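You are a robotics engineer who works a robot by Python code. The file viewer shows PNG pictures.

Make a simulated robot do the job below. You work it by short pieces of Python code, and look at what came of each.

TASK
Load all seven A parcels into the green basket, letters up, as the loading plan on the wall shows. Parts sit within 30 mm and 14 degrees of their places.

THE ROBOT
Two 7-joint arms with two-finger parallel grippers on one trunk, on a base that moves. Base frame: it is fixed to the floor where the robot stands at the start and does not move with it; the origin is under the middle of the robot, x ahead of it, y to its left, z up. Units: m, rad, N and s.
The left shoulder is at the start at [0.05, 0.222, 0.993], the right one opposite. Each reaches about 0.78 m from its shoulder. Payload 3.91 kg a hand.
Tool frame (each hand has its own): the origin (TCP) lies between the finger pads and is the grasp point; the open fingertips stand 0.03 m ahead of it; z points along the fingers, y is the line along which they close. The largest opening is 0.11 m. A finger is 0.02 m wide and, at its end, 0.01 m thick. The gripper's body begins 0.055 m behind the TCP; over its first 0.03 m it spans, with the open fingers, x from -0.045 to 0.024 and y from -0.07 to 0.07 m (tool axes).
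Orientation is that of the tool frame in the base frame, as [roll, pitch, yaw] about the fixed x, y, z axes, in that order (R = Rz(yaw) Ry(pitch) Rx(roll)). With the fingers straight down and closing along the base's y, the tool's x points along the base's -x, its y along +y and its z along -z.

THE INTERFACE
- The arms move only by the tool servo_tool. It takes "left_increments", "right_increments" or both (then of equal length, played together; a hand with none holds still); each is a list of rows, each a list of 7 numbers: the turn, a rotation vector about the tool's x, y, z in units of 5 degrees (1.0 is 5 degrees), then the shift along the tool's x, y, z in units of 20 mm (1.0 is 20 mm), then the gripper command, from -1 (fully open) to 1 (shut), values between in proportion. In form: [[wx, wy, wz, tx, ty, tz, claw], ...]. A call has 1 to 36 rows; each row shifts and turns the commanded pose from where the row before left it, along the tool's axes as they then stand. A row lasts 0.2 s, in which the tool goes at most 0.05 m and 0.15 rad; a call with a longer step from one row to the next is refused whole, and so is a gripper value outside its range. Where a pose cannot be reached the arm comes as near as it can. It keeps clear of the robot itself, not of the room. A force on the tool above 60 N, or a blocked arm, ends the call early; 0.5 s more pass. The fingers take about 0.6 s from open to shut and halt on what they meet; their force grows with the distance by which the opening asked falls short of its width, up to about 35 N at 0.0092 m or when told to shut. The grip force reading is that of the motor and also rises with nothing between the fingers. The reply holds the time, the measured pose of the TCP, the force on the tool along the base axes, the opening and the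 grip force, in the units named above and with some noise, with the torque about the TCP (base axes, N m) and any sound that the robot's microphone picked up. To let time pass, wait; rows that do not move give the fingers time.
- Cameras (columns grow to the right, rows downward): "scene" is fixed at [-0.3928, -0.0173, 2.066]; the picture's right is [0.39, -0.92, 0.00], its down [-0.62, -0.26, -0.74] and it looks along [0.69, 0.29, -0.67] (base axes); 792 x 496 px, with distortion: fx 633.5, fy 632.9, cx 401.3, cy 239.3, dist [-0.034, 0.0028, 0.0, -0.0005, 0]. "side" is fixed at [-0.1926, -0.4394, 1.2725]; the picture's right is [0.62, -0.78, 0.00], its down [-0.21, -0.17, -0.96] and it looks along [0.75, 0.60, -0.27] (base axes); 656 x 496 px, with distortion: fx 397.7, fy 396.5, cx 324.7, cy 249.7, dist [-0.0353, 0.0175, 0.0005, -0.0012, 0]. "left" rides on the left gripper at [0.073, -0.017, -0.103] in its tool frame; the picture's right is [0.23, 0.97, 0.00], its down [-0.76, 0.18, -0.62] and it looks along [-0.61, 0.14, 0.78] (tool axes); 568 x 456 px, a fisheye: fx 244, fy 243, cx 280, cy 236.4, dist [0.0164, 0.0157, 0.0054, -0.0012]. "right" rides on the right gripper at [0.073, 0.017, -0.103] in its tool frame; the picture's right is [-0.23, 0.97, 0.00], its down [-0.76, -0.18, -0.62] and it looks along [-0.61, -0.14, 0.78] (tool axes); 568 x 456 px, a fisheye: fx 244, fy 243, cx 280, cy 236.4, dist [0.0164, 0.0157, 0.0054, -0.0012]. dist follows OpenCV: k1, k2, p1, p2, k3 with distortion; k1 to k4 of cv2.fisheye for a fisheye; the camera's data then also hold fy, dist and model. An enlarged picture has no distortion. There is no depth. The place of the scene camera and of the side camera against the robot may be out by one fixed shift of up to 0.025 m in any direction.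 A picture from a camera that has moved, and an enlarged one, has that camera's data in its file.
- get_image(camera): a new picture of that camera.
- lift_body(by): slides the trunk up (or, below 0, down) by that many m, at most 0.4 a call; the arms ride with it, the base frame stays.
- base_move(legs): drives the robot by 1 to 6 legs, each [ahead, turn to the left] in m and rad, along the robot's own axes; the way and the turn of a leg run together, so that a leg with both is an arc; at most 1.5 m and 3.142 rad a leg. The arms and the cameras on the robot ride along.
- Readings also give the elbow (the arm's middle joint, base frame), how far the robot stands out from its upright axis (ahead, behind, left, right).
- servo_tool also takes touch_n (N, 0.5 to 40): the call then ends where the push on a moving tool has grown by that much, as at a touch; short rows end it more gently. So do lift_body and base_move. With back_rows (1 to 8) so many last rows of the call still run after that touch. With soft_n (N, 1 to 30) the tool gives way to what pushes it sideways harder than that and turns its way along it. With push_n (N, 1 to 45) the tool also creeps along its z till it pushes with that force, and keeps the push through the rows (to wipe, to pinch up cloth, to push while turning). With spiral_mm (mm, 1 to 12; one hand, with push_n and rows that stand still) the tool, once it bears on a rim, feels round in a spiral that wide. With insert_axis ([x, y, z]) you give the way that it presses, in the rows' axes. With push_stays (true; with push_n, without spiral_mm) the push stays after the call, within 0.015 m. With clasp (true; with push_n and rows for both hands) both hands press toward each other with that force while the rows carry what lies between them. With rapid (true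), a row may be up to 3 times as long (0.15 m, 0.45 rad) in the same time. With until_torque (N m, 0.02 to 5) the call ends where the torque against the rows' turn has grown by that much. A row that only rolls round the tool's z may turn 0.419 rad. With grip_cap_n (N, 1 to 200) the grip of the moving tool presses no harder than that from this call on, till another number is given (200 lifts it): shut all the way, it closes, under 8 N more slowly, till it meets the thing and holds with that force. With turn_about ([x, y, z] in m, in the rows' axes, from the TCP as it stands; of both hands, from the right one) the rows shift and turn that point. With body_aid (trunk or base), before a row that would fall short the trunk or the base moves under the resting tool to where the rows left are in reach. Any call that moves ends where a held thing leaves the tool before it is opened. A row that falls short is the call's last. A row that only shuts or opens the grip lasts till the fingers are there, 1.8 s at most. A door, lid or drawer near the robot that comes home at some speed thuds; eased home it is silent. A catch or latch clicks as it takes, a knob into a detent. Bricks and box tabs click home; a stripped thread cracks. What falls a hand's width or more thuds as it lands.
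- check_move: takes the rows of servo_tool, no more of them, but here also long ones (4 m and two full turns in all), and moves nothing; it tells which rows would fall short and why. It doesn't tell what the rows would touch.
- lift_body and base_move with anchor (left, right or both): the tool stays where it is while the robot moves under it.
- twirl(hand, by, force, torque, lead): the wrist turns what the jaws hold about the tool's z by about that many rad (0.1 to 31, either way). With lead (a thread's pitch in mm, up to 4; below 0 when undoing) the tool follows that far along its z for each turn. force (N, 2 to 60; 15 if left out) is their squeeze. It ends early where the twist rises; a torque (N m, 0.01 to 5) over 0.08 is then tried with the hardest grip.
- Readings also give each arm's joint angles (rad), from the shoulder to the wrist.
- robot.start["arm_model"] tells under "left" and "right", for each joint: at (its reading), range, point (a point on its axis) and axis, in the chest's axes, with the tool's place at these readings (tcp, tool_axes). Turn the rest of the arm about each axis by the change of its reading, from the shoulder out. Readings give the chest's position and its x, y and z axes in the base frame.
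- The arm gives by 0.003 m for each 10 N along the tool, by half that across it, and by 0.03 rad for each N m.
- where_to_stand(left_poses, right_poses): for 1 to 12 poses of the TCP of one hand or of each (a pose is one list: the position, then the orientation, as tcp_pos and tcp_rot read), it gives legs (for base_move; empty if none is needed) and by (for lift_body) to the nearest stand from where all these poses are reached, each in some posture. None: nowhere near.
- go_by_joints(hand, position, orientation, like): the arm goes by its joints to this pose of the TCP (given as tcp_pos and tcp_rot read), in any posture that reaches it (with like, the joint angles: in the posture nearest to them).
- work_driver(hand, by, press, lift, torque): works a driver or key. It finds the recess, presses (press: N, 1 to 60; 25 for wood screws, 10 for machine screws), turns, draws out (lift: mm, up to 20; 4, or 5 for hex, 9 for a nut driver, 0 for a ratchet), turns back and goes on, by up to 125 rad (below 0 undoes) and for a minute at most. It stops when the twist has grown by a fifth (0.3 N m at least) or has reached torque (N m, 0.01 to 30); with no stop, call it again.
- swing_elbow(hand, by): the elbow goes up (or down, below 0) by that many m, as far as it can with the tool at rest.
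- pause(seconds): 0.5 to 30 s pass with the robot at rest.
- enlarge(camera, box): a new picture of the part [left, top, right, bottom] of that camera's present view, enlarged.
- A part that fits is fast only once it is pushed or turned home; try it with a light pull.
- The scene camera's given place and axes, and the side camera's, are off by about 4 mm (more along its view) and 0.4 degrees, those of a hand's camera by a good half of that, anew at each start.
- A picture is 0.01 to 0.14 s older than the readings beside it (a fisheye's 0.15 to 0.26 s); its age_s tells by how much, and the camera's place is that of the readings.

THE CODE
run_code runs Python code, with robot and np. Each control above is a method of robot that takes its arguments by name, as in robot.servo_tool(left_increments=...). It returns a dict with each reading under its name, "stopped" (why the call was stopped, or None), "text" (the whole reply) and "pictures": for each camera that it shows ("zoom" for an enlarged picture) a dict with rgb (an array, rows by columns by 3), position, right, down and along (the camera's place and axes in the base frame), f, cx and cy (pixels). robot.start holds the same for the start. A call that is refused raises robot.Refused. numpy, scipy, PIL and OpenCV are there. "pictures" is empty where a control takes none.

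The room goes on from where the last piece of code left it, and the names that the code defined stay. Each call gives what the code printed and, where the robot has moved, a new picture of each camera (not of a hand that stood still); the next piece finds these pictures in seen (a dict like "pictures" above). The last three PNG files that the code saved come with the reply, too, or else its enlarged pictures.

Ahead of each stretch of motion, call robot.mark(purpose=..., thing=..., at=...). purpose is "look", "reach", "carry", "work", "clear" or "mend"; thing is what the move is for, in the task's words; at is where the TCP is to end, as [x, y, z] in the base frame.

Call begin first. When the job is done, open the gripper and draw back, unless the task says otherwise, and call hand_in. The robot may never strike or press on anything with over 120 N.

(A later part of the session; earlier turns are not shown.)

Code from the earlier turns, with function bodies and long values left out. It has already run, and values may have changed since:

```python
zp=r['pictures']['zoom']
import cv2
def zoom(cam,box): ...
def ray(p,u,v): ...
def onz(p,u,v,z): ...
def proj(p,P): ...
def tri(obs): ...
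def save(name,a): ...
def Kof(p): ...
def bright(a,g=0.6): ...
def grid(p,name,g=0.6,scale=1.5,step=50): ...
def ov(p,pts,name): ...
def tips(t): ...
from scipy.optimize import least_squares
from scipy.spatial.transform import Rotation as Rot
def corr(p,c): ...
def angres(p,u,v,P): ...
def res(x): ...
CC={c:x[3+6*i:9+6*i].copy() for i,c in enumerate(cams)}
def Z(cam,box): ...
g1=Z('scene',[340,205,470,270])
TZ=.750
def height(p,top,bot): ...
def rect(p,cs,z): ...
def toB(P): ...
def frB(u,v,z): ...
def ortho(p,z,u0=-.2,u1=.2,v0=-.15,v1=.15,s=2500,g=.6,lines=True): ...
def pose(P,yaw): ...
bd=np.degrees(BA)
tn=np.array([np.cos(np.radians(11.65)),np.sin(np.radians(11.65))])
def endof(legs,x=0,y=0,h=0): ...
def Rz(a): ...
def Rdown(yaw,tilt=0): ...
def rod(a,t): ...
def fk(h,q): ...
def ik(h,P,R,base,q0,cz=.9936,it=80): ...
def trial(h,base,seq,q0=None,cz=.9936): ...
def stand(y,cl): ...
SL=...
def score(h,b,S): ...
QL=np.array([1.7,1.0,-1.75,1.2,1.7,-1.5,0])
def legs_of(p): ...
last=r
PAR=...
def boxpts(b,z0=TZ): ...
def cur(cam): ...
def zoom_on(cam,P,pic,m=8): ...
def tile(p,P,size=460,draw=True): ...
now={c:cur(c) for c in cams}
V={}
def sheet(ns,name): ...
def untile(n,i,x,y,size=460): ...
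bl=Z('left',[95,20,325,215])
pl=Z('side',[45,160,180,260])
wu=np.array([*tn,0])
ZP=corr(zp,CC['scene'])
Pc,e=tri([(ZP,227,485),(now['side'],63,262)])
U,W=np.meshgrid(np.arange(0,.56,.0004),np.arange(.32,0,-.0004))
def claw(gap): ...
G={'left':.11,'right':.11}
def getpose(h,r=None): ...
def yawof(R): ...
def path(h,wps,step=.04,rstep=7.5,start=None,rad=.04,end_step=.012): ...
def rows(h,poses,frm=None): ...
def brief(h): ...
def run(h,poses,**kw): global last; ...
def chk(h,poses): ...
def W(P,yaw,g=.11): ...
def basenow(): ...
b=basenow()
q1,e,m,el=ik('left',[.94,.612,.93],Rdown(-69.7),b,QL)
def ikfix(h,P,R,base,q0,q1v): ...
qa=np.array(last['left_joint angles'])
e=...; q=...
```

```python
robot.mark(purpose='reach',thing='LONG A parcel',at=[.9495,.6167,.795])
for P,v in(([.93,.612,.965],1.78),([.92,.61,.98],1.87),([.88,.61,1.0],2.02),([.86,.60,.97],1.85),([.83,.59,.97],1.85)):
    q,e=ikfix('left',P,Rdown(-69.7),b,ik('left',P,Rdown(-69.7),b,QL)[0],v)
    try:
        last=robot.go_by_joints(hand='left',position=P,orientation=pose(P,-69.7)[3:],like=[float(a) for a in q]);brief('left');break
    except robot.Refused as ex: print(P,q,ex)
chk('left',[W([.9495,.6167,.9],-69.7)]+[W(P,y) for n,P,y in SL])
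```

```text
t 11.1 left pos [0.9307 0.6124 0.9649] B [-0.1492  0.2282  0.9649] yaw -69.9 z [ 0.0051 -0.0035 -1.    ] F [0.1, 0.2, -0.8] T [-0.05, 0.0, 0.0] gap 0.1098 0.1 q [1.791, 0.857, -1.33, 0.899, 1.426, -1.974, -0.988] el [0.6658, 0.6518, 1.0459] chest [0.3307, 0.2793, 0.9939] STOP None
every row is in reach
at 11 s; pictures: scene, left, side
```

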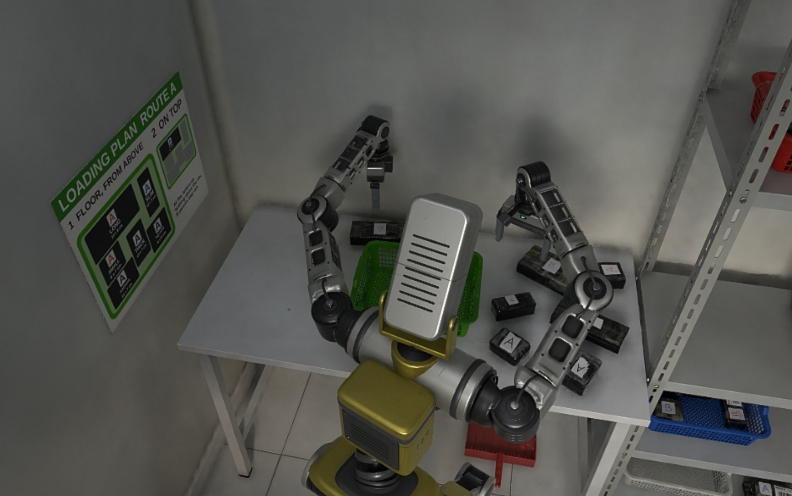

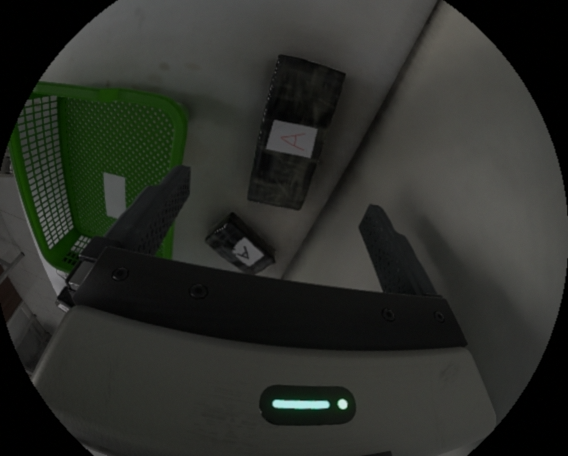

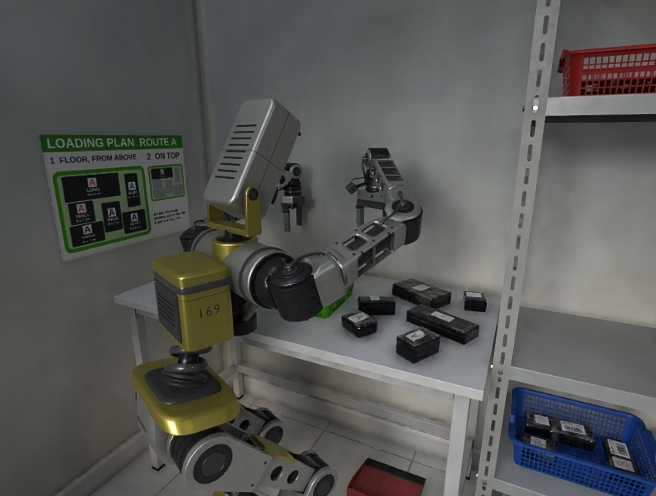

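```python
def look(cam,ns,name='v.png',z0=TZ,D=None):
    D=D or PAR;pic=cur(cam)
    save(name,np.hstack([tile(zoom_on(cam,boxpts(D[n],z0),pic),boxpts(D[n],z0),600) for n in ns]))
look('left',['long','narrow'])
```

```text
at 11 s; pictures: v.png
```

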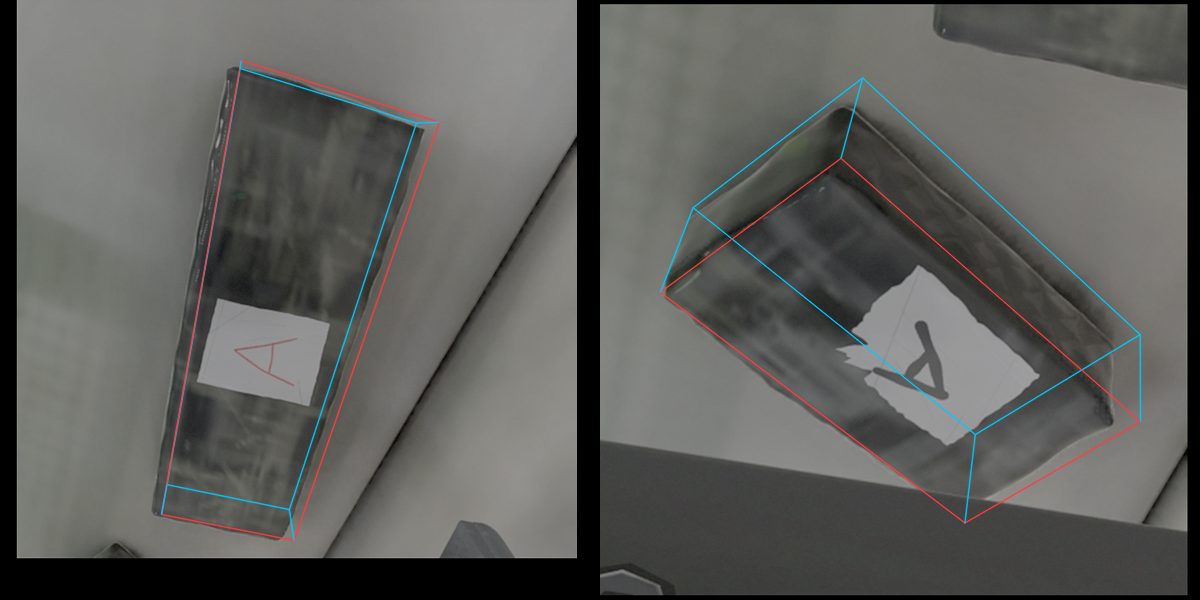

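```python
Pg=np.array([.9470,.6145,.795])
robot.mark(purpose='reach',thing='LONG A parcel',at=list(map(float,Pg)))
run('left',path('left',[(Pg+[0,0,.06],-69.7,.10),(Pg,-69.7,.10)]))
def grip(h,cap=20):
    global last
    last=robot.servo_tool(**{h+'_increments':[[0,0,0,0,0,0,1]]},grip_cap_n=cap);G[h]=0.;brief(h)
if last['stopped'] is None and np.linalg.norm(getpose('left')[0]-Pg)<.004 and np.linalg.norm(last['left_force'])<4: grip('left')
```

```text
t 12.9 left pos [0.9466 0.6154 0.7968] B [-0.1483  0.2444  0.7968] yaw -69.4 z [-0.0112  0.0054 -0.9999] F [-0.1, -1.0, 0.2] T [0.0, 0.0, -0.01] gap 0.0999 0.0 q [1.454, 0.902, -1.367, 0.951, 1.443, -1.63, -0.97] el [0.6636, 0.6655, 0.974] chest [0.3307, 0.2793, 0.9941] STOP None
   ["left joints allow a turn about the tool's z of: [1.92, -4.014]"]
t 14.4 left pos [0.9468 0.6149 0.797 ] B [-0.1478  0.2445  0.797 ] yaw -69.8 z [-0.0084  0.0065 -0.9999] F [-0.3, -0.7, -0.3] T [0.01, -0.03, -0.07] gap 0.0822 20.6 q [1.454, 0.902, -1.367, 0.953, 1.442, -1.628, -0.974] el [0.6636, 0.6655, 0.974] chest [0.3307, 0.2792, 0.9941] STOP None
   ["left joints allow a turn about the tool's z of: [1.92, -4.014]"]
at 14 s; pictures: scene, left, side
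```

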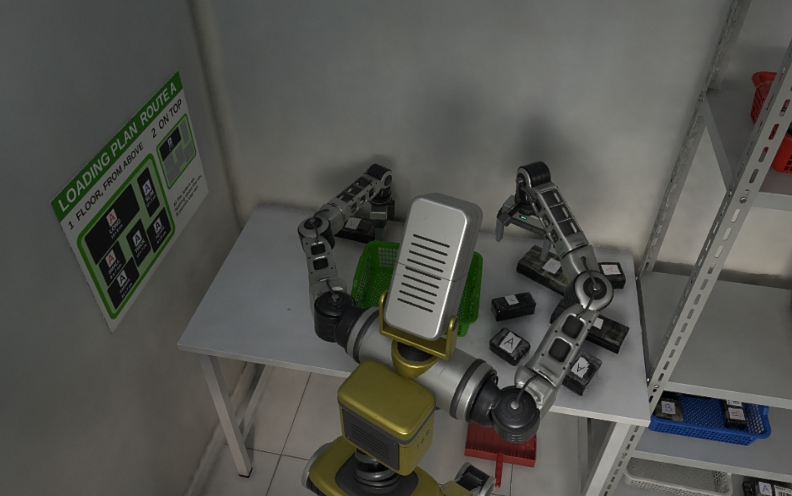

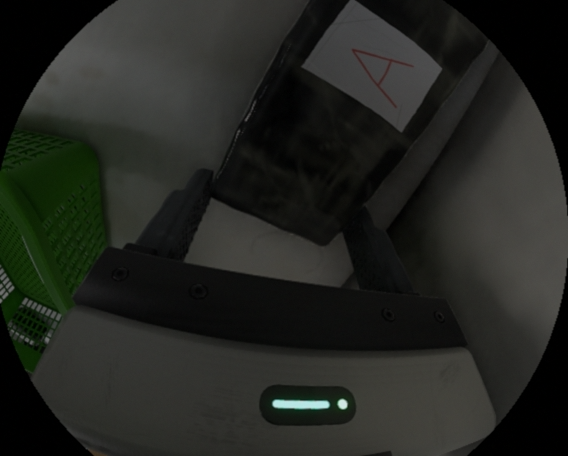

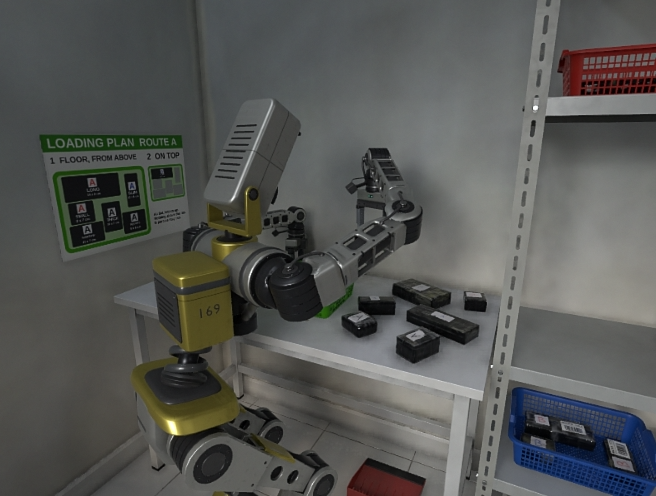

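```python
p=Z('scene',[320,185,450,270]);save('a.png',bright(p['rgb'],.5));sA=p
p=cur('left');save('b.png',cv2.resize(bright(p['rgb'],.45),None,fx=2,fy=2,interpolation=cv2.INTER_CUBIC));lA=p
print({k:v for k,v in p.items() if k!='rgb'})
p=Z('right',[470,70,545,170]);save('c.png',bright(p['rgb'],.5));rA=p
```

```text
{'position': array([0.9061, 0.6768, 0.9001]), 'right': array([ 0.835 ,  0.5502, -0.0038]), 'down': array([ 0.4354, -0.6566,  0.6158]), 'along': array([ 0.3363, -0.5159, -0.7879]), 'f': 244.0, 'cx': 280.0, 'cy': 236.4, 'fy': 243.0, 'dist': array([ 0.0164,  0.0157,  0.0054, -0.0012]), 'model': 'fisheye', 'age_s': 0.193}
at 14 s; pictures: a.png, b.png, c.png
```

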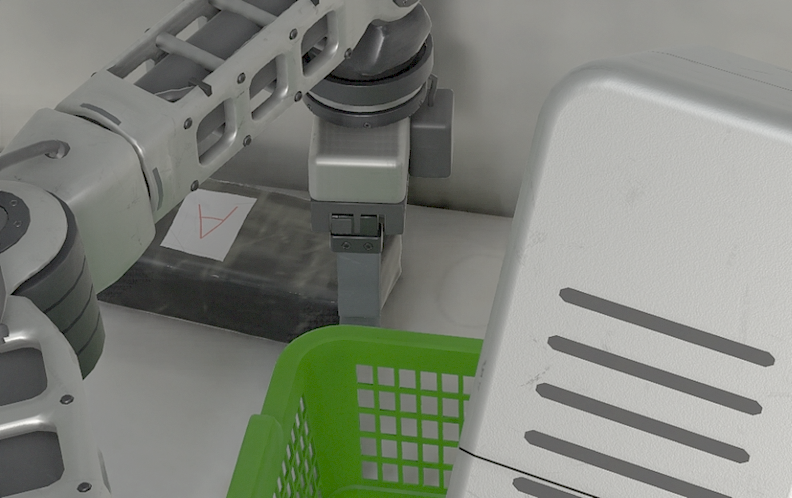

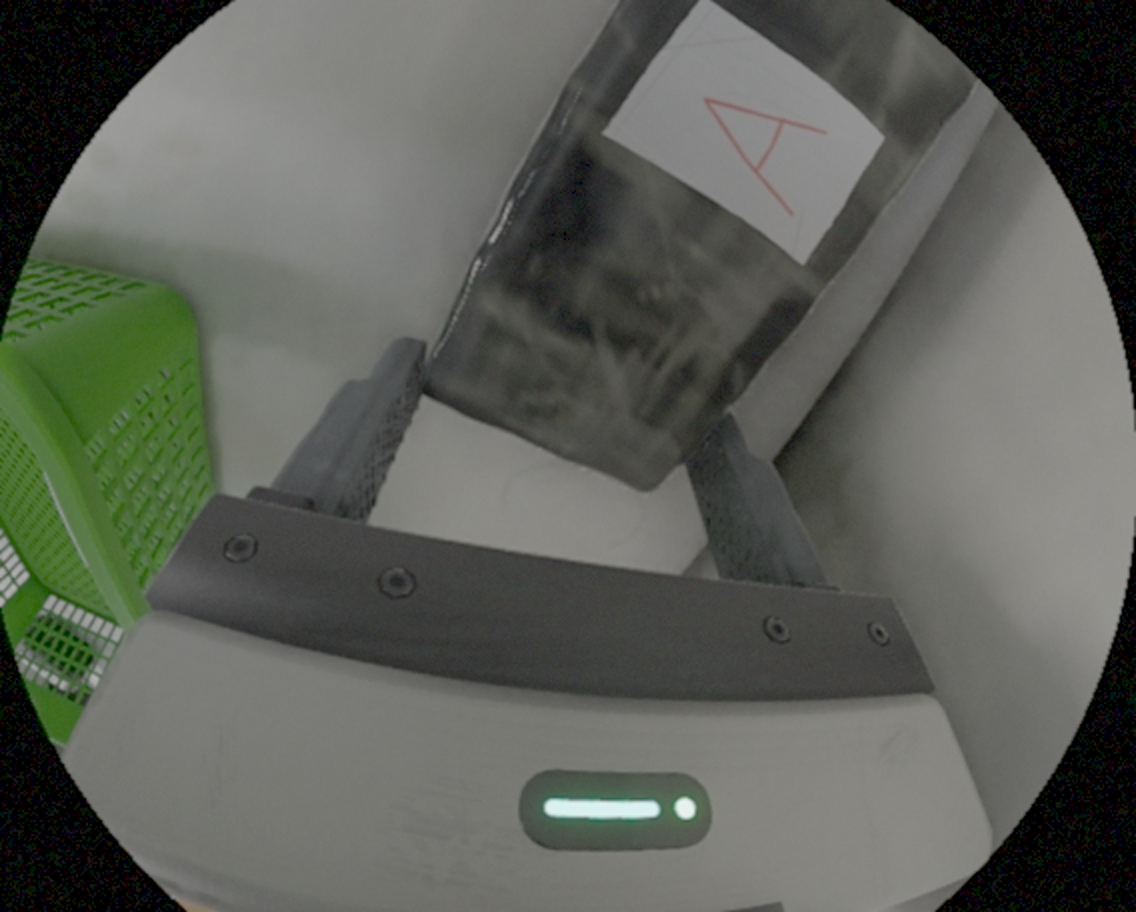

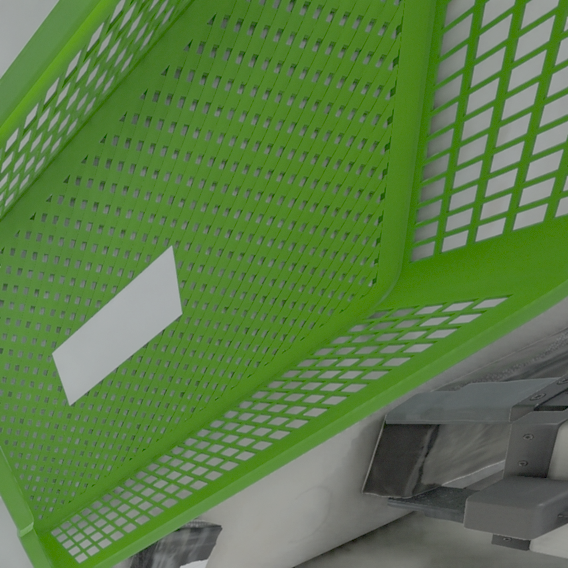

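```python
zt=TZ+.034
def rigid(A,Bp):
    A=np.array(A)[:,:2];Bp=np.array(Bp)[:,:2];a=A-A.mean(0);c=Bp-Bp.mean(0)
    th=np.arctan2((a[:,0]*c[:,1]-a[:,1]*c[:,0]).sum(),(a*c).sum());R=Rz(np.degrees(th))[:2,:2]
    return np.degrees(th),R,Bp.mean(0)-R@A.mean(0)
old=[onz(g1,*c,zt) for c in[(206,228),(277,232),(281,163),(243,213)]]
for new in([onz(sA,*c,zt) for c in[(160,245),(222,262),(255,199),(200,238)]],[onz(lA,c[0]/2,c[1]/2,zt) for c in[(603,133),(805,264),(885,138),(705,99)]]):
    th,R,t=rigid(old,new);print(th-69.7,R@PAR['long'][:2]+t)
E=[onz(lA,c[0]/2,c[1]/2,zt) for c in[(424,386),(570,80),(655,492),(975,85)]]
for e in(E[0]-E[1],E[2]-E[3]):print(np.degrees(np.arctan2(e[1],e[0])))
print(E,np.linalg.norm(E[0]-E[2]))
e=onz(sA,283,341,TZ)-onz(sA,104,301,TZ);print(np.degrees(np.arctan2(e[1],e[0])))
```

```text
-85.49724871338383 [0.9409 0.7068]
-5.825630617933932 [0.9411 0.7086]
-84.0282463010798
-85.9236907639494
[array([0.908 , 0.6055, 0.784 ]), array([0.8991, 0.6905, 0.784 ]), array([0.9849, 0.6109, 0.784 ]), array([0.9741, 0.7613, 0.784 ])] 0.07706587106308933
-85.32754747190332
at 14 s; pictures: none, as the robot has not moved
```

```python
PAR['long'][:3]=[.9390,.704,-85.3]
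Pg=np.array([.9390,.704,.794]);p0=getpose('left')[0]
ps=[W(p0,-69.8,.104)]*2+path('left',[(p0+[0,.005,.028],-74,.104),(Pg+[0,0,.03],-85.3,.10),(Pg,-85.3,.10)],start=(p0,-69.8,.104),rad=.025)
chk('left',ps+[W(Pg+[-.01,-.01,.12],-85)])
robot.mark(purpose='mend',thing='LONG A parcel',at=list(map(float,Pg)))
run('left',ps)
```

```text
every row is in reach
t 16.4 left pos [0.9362 0.7038 0.7918] B [-0.2366  0.2553  0.7918] yaw -85.1 z [ 0.002  -0.0048 -1.    ] F [-1.1, 0.6, 0.0] T [0.0, 0.0, -0.02] gap 0.101 0.1 q [1.435, 0.979, -1.328, 0.777, 1.429, -1.607, -1.494] el [0.6506, 0.681, 0.9728] chest [0.3307, 0.2793, 0.9941] STOP None
   ["left joints allow a turn about the tool's z of: [1.396, -4.538]"]
at 16 s; pictures: scene, left, side
```

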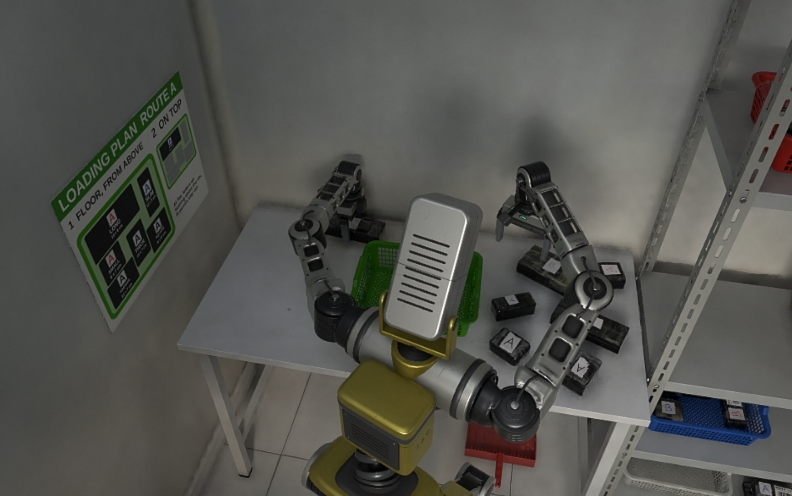

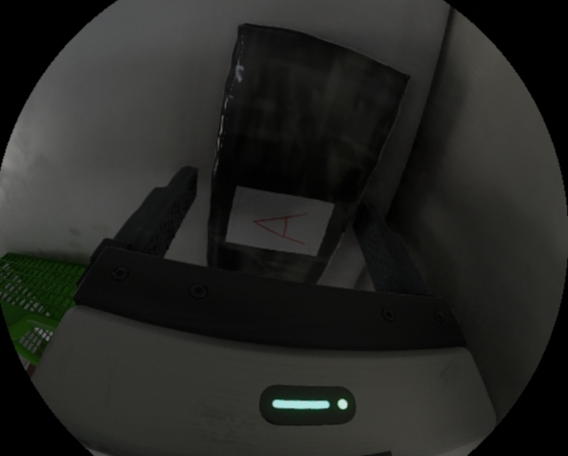

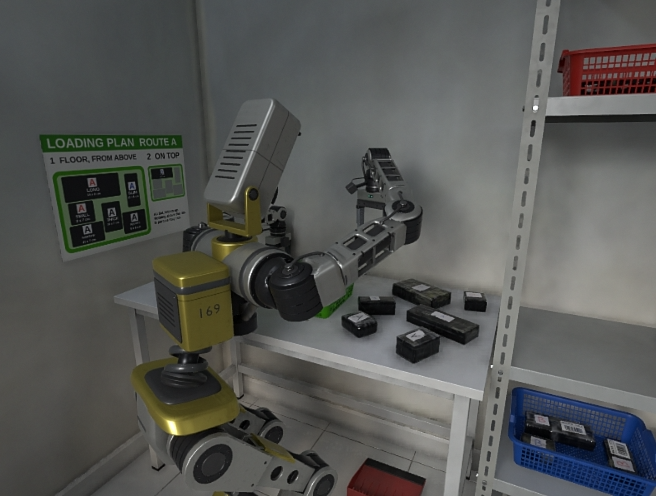

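```python
robot.mark(purpose='reach',thing='LONG A parcel',at=list(map(float,Pg)))
grip('left')
CMD={'left':(np.array([.9370,.7038,.792]),Rot.from_rotvec([-.003,-.003,0]).as_matrix()@Rdown(-85.05)),'right':getpose('right')}
print(CMD['left'][1][:,2])
def rows(h,poses,frm=None):
    p,R=frm or CMD[h];out=[]
    for P,Rn,g in poses:
        out.append([*map(float,Rot.from_matrix(R.T@Rn).as_rotvec()/np.radians(5)),*map(float,R.T@(P-p)/.02),claw(g)]);p,R=P,Rn
    return out
def run(h,poses,**kw):
    global last
    rr=rows(h,poses);assert len(rr)<=36,len(rr)
    last=robot.servo_tool(**{h+'_increments':rr},**kw);G[h]=poses[-1][2];brief(h)
    print('   rows',len(rr),'err mm',((getpose(h)[0]-poses[-1][0])*1000).round(1))
    CMD[h]=poses[-1][:2] if last['stopped'] is None else getpose(h)
    return last
def st(h,yaw):
    p,R=CMD[h];y=yawof(R);return (p,y+360*np.round((yaw-y)/360),G[h])
def PP(h,wps,**kw): return path(h,wps,start=st(h,wps[0][1]),**kw)
def inhand(h,ztop,name='ih.png',s=4000):
    pic=cur(h);p,R=getpose(h);Y,X=np.meshgrid(np.arange(-.08,.08,1/s),np.arange(.12,-.06,-1/s))
    P=p+X[...,None]*R[:,0]+Y[...,None]*R[:,1]+(p[2]-ztop)*R[:,2]
    q=proj(pic,P.reshape(-1,3)).reshape(*X.shape,2).astype(np.float32)
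    a=cv2.remap(bright(pic['rgb'],.45),q[...,0],q[...,1],cv2.INTER_CUBIC);b=a.copy()
    for y in np.arange(-.08,.08,.02):
        c=int(round((y+.08)*s));cv2.line(b,(c,0),(c,a.shape[0]),(255,255,0),1);cv2.putText(a,'%d'%round(y*1000),(c+2,12),0,.4,(255,255,0),1)
    for x in np.arange(-.04,.12,.02):
        c=int(round((.12-x)*s));cv2.line(b,(0,c),(a.shape[1],c),(255,255,0),1);cv2.putText(a,'%d'%round(x*1000),(2,c-2),0,.4,(255,255,0),1)
    save(name,cv2.addWeighted(a,.8,b,.2,0))
inhand('left',TZ+.034)
save('o1.png',ortho(cur('right'),TZ+.004))
```

```text
t 17.8 left pos [0.9376 0.7025 0.7911] B [-0.235   0.2564  0.7911] yaw -84.9 z [ 0.002  -0.0048 -1.    ] F [0.3, 0.5, 0.0] T [-0.05, -0.02, 0.02] gap 0.0781 17.2 q [1.436, 0.974, -1.328, 0.77, 1.429, -1.607, -1.496] el [0.6493, 0.6809, 0.9768] chest [0.3307, 0.2793, 0.9941] STOP None
   ["left joints allow a turn about the tool's z of: [1.396, -4.538]"]
[ 0.003 -0.003 -1.   ]
at 18 s; pictures: scene, left, side, ih.png, o1.png
```

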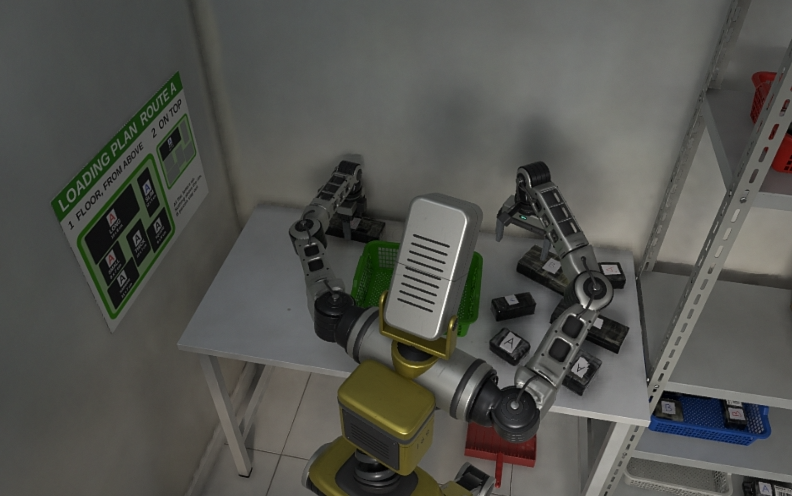

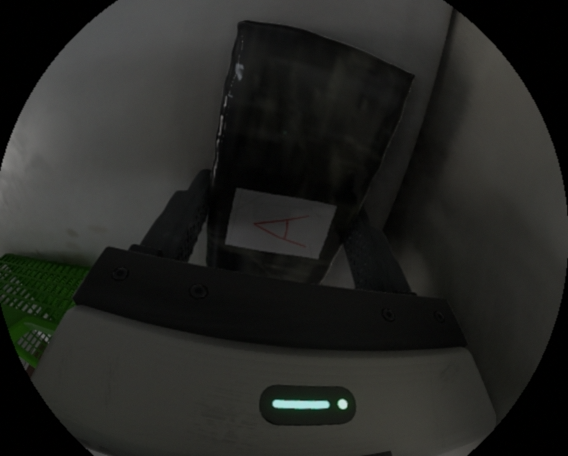

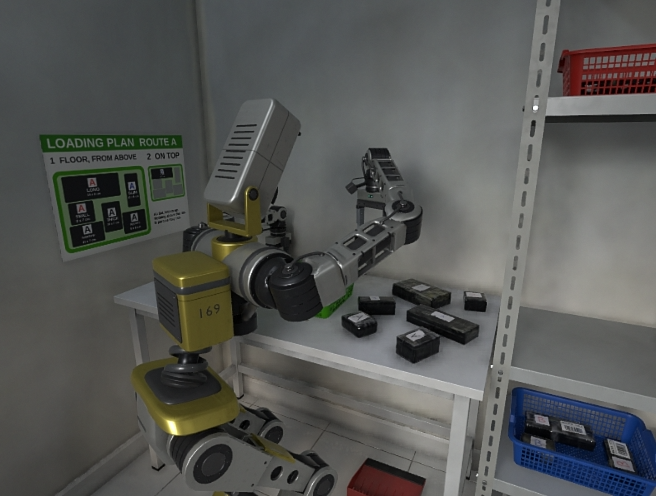

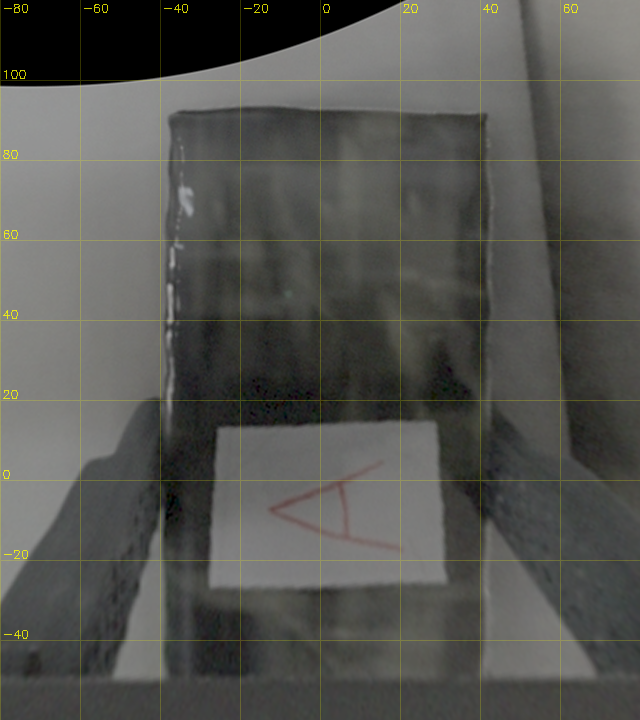

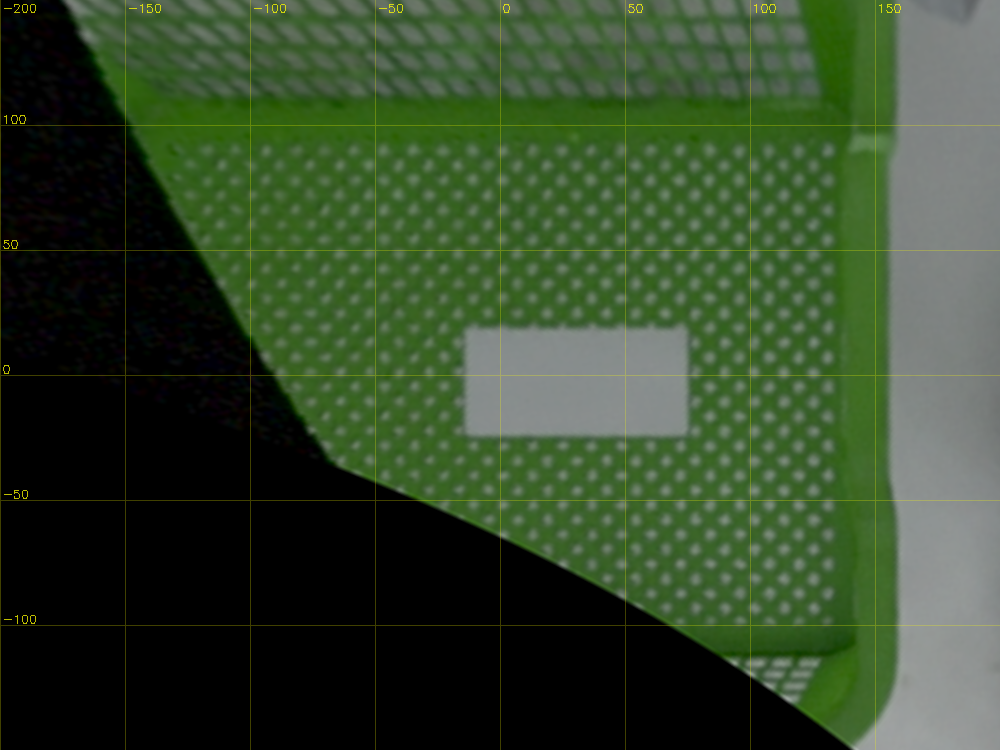

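```python
BC=frB(.0003,-.0017,0)[:2]
YV=bd-90
Pp=frB(-.040,.0575,.7955);p0=CMD['left'][0]
ps=PP('left',[(p0+[-.012,-.005,.135],-84,0),(frB(-.040,.050,.925),YV,0),(Pp+[0,0,.009],YV,0)],rad=.045)
chk('left',ps)
robot.mark(purpose='carry',thing='LONG A parcel',at=list(map(float,Pp)))
run('left',ps)
save('o1.png',ortho(cur('left'),TZ+.004))
```

```text
every row is in reach
t 21.2 left pos [0.7902 0.4659 0.8037] B [-0.0405  0.0587  0.8037] yaw -76.3 z [ 0.0006  0.0043 -1.    ] F [-0.8, 0.0, -1.3] T [-0.01, -0.04, 0.02] gap 0.0781 17.6 q [1.424, 1.079, -1.388, 1.93, 1.522, -1.648, -0.286] el [0.626, 0.7044, 0.9739] chest [0.3308, 0.2793, 0.994] STOP None
   ["left joints allow a turn about the tool's z of: [2.618, -3.316]"]
   rows 15 err mm [ 1.   0.8 -0.8]
at 21 s; pictures: scene, left, side, o1.png
```

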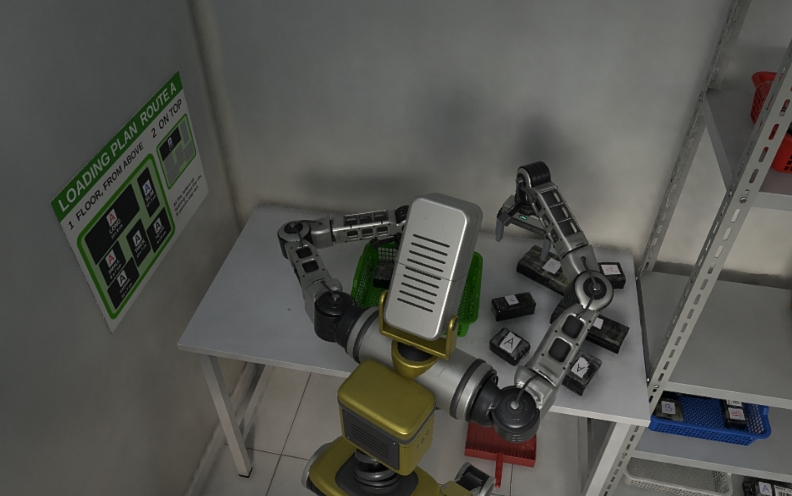

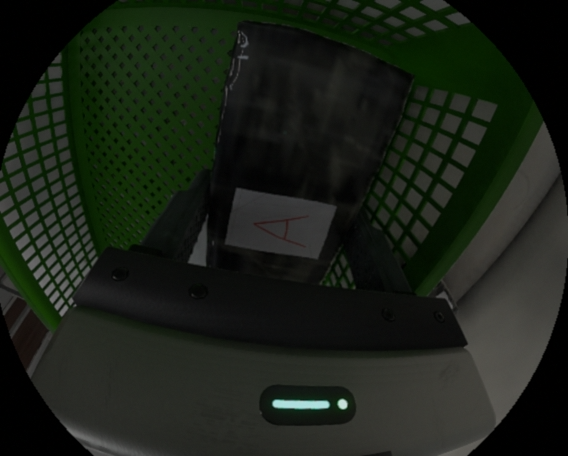

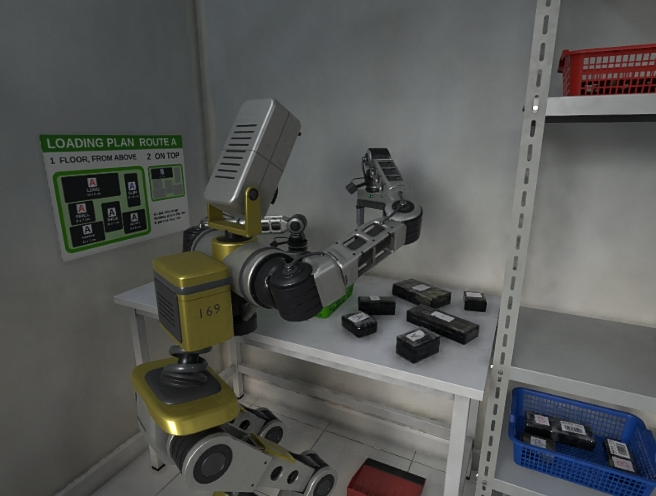

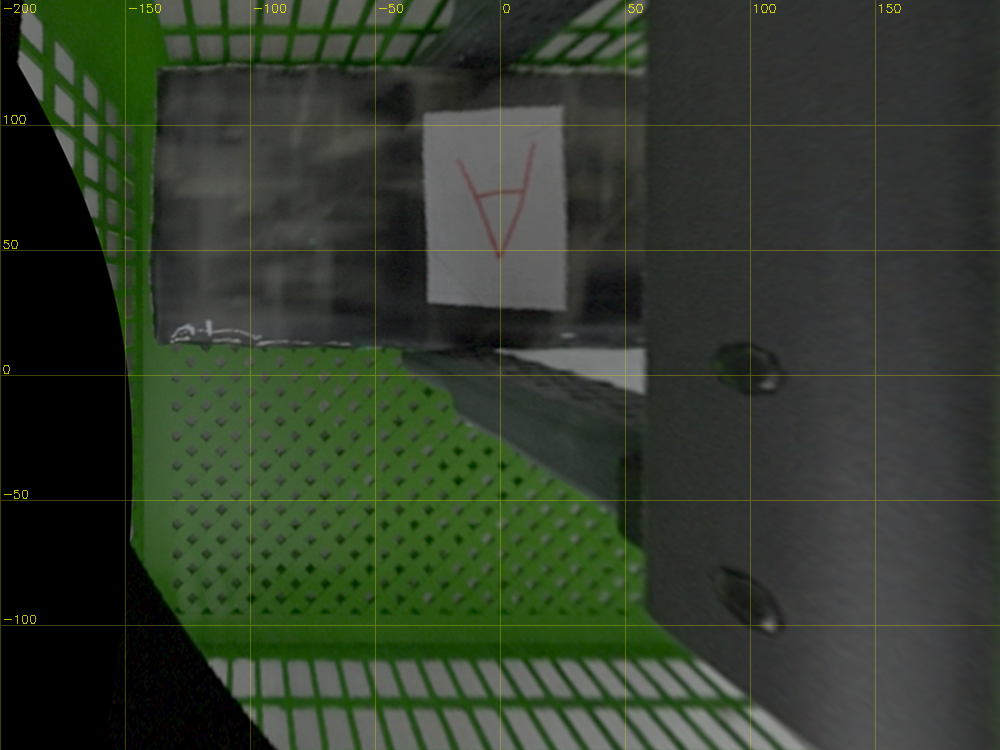

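```python
def down(h,d,tn_=2.5,n=None,dxy=(0,0)):
    p,R=CMD[h];n=n or int(np.ceil(d/.003))
    return run(h,[(p+np.array([dxy[0]*min(1,2*k/n),dxy[1]*min(1,2*k/n),-d*k/n]),R,G[h]) for k in range(1,n+1)],touch_n=tn_)
down('left',.013)
```

```text
t 22.8 left pos [0.7898 0.4635 0.7973] B [-0.0383  0.0577  0.7973] yaw -76.3 z [-0.0004  0.004  -1.    ] F [0.2, 0.9, -1.7] T [-0.03, 0.03, -0.04] gap 0.0781 18.0 q [1.403, 1.079, -1.395, 1.929, 1.504, -1.628, -0.288] el [0.6236, 0.7022, 0.9684] chest [0.3308, 0.2793, 0.994] STOP stopped in row 5 (left hand): the force on the tool changed by as much as was asked; the commanded pose now lies on the row's line, as far along as the tool got
   ["left joints allow a turn about the tool's z of: [2.618, -3.316]", "stopped in row 5 (left hand): the force on the tool changed by as much as was asked; the commanded pose now lies on the row's line, as far along as the tool got"]
   rows 5 err mm [ 0.6 -1.6  5.8]
at 23 s; pictures: scene, left, side
```

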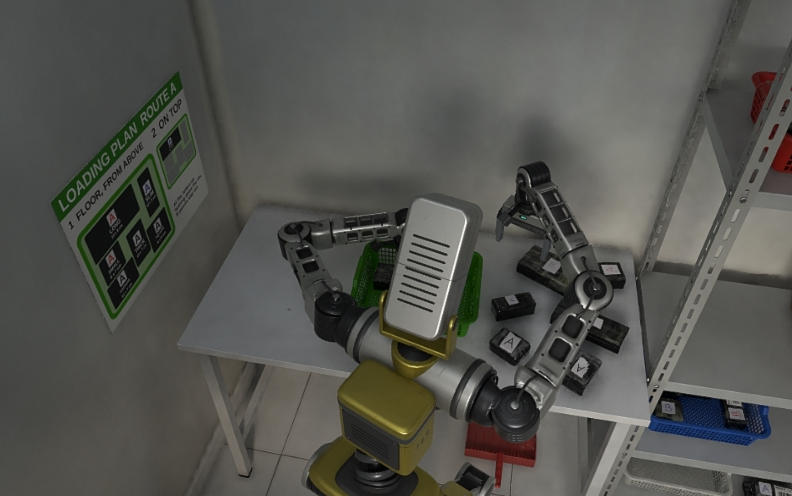

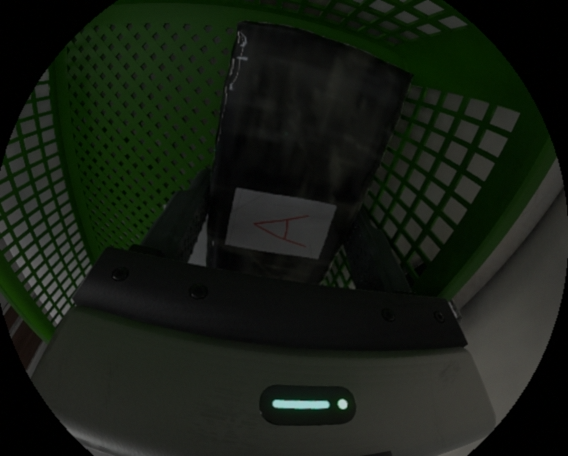

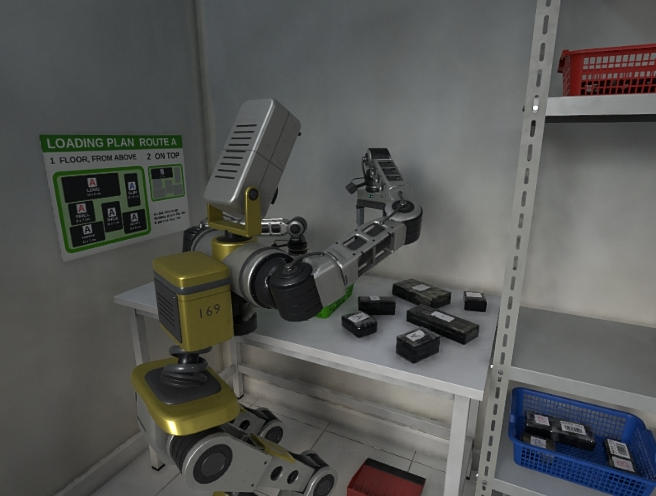

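```python
CMD['left']=(np.array([*Pp[:2],.7972]),Rdown(YV))
def run(h,poses,**kw):
    global last
    rr=rows(h,poses);assert len(rr)<=36,len(rr)
    last=robot.servo_tool(**{h+'_increments':rr},**kw);G[h]=poses[-1][2];brief(h)
    m=getpose(h)[0];print('   rows',len(rr),'err mm',((m-poses[-1][0])*1000).round(1))
    if last['stopped'] is None: CMD[h]=poses[-1][:2]
    elif "row's line" in last['stopped']:
        L=[CMD[h][0]]+[q[0] for q in poses];best=None
        for i in range(len(poses)):
            d=L[i+1]-L[i];t=np.clip((m-L[i])@d/max(d@d,1e-12),0,1);c=L[i]+t*d
            if best is None or np.linalg.norm(c-m)<best[0]: best=(np.linalg.norm(c-m),c,poses[i][1])
        CMD[h]=best[1:]
    else: CMD[h]=getpose(h)
    return last
def opn(h,g): return run(h,[(*CMD[h],g)])
p0=CMD['left'][0]
robot.mark(purpose='clear',thing='LONG A parcel',at=list(map(float,p0+[0,0,.045])))
opn('left',.085)
run('left',PP('left',[(p0+[0,0,.045],YV,.085)],end_step=.03))
Pg=np.array([.9805,.4232,.797])
robot.mark(purpose='reach',thing='NARROW A parcel',at=list(map(float,Pg)))
ps=PP('left',[(p0+[0,0,.112],YV,.085),(Pg+[-.005,0,.112],-20,.092),(Pg+[0,0,.04],-17.8,.092)],rad=.04)
chk('left',ps);run('left',ps)
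inhand('left',TZ+.033)
```

```text
t 23.4 left pos [0.7899 0.4632 0.7969] B [-0.038   0.0577  0.7969] yaw -76.3 z [-0.0001  0.0031 -1.    ] F [0.9, 0.0, 1.4] T [-0.02, 0.03, -0.01] gap 0.0871 0.1 q [1.403, 1.079, -1.395, 1.929, 1.504, -1.627, -0.29] el [0.6236, 0.7022, 0.9684] chest [0.3307, 0.2793, 0.994] STOP None
   ["left joints allow a turn about the tool's z of: [2.618, -3.316]"]
   rows 1 err mm [ 0.7 -1.9 -0.3]
t 24.3 left pos [0.7883 0.4655 0.839 ] B [-0.0406  0.0567  0.839 ] yaw -76.3 z [ 0.0008  0.0033 -1.    ] F [-0.4, 0.0, -0.1] T [0.02, 0.0, 0.05] gap 0.0841 0.0 q [1.478, 1.073, -1.335, 1.925, 1.581, -1.733, -0.281] el [0.6295, 0.7012, 0.9809] chest [0.3307, 0.2792, 0.994] STOP None
   ["left joints allow a turn about the tool's z of: [2.618, -3.142]"]
   rows 2 err mm [-0.9  0.4 -3.2]
every row is in reach
t 27.1 left pos [0.9811 0.4235 0.8343] B [0.046  0.234  0.8343] yaw -17.7 z [-0.003   0.0003 -1.    ] F [0.2, 1.0, -0.2] T [0.01, 0.03, 0.03] gap 0.0903 0.1 q [1.576, 0.442, -1.426, 0.724, 1.464, -1.674, 0.171] el [0.7178, 0.5372, 0.9974] chest [0.3308, 0.2793, 0.9941] STOP None
   ["left joints allow a turn about the tool's z of: [3.142, -2.793]"]
   rows 12 err mm [ 0.6  0.3 -2.7]
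at 27 s; pictures: scene, left, side, ih.png
```

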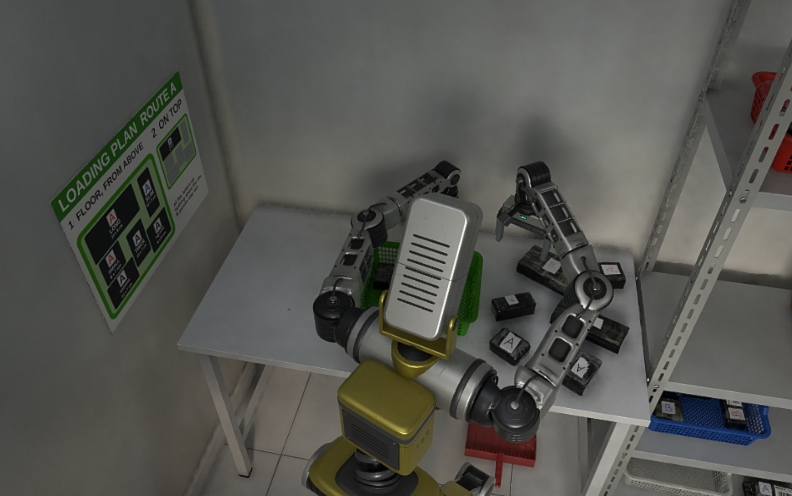

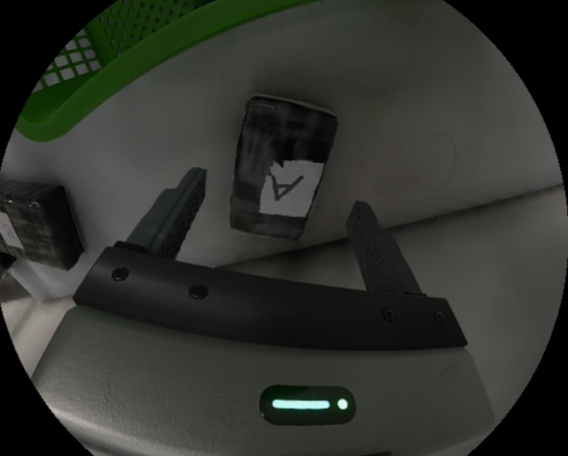

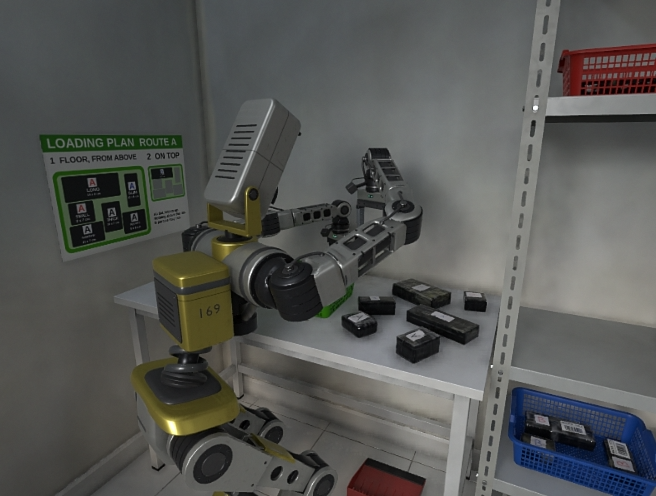

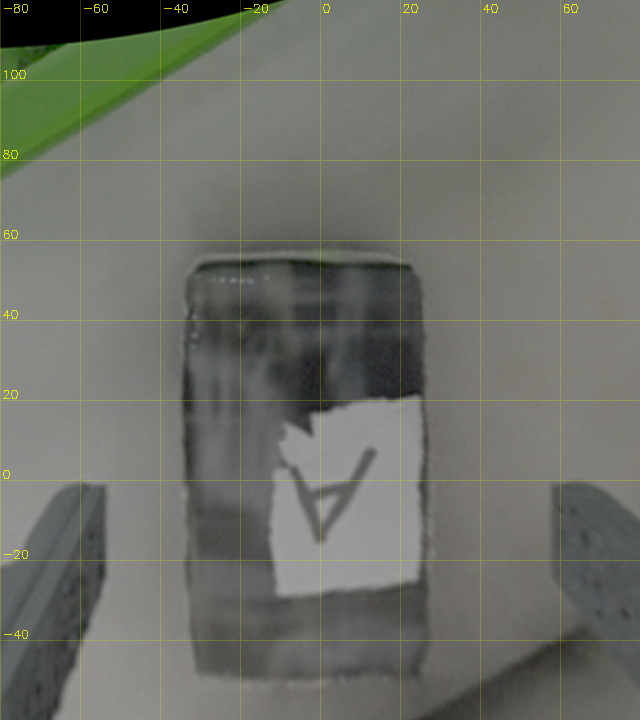

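```python
p,R=getpose('left');Pg=p+R@[.002,-.005,0];Pg[2]=.799
robot.mark(purpose='reach',thing='NARROW A parcel',at=list(map(float,Pg)))
run('left',PP('left',[(Pg,-17.6,.090)]))
if last['stopped'] is None and np.linalg.norm(last['left_force'])<4: grip('left')
inhand('left',TZ+.033)
save('o1.png',ortho(cur('right'),TZ+.039))
```

```text
t 28.1 left pos [0.9782 0.4179 0.796 ] B [0.0508 0.2299 0.796 ] yaw -17.7 z [-0.0011 -0.0003 -1.    ] F [0.0, -0.3, -0.6] T [-0.04, -0.02, 0.01] gap 0.0903 0.1 q [1.511, 0.454, -1.456, 0.764, 1.47, -1.597, 0.197] el [0.7181, 0.5423, 0.9817] chest [0.3295, 0.2799, 0.9957] STOP None
   ["left joints allow a turn about the tool's z of: [3.142, -2.793]"]
   rows 3 err mm [ 0.5 -1.4 -3. ]
t 29.7 left pos [0.9781 0.4184 0.7962] B [0.0502 0.2299 0.7962] yaw -17.7 z [-0.0011 -0.0003 -1.    ] F [-0.7, 0.1, -0.2] T [0.01, 0.01, 0.0] gap 0.0655 20.4 q [1.511, 0.456, -1.456, 0.768, 1.47, -1.597, 0.197] el [0.7181, 0.5423, 0.9817] chest [0.3295, 0.28, 0.9957] STOP None
   ["left joints allow a turn about the tool's z of: [3.142, -2.793]"]
at 30 s; pictures: scene, left, side, ih.png, o1.png
```

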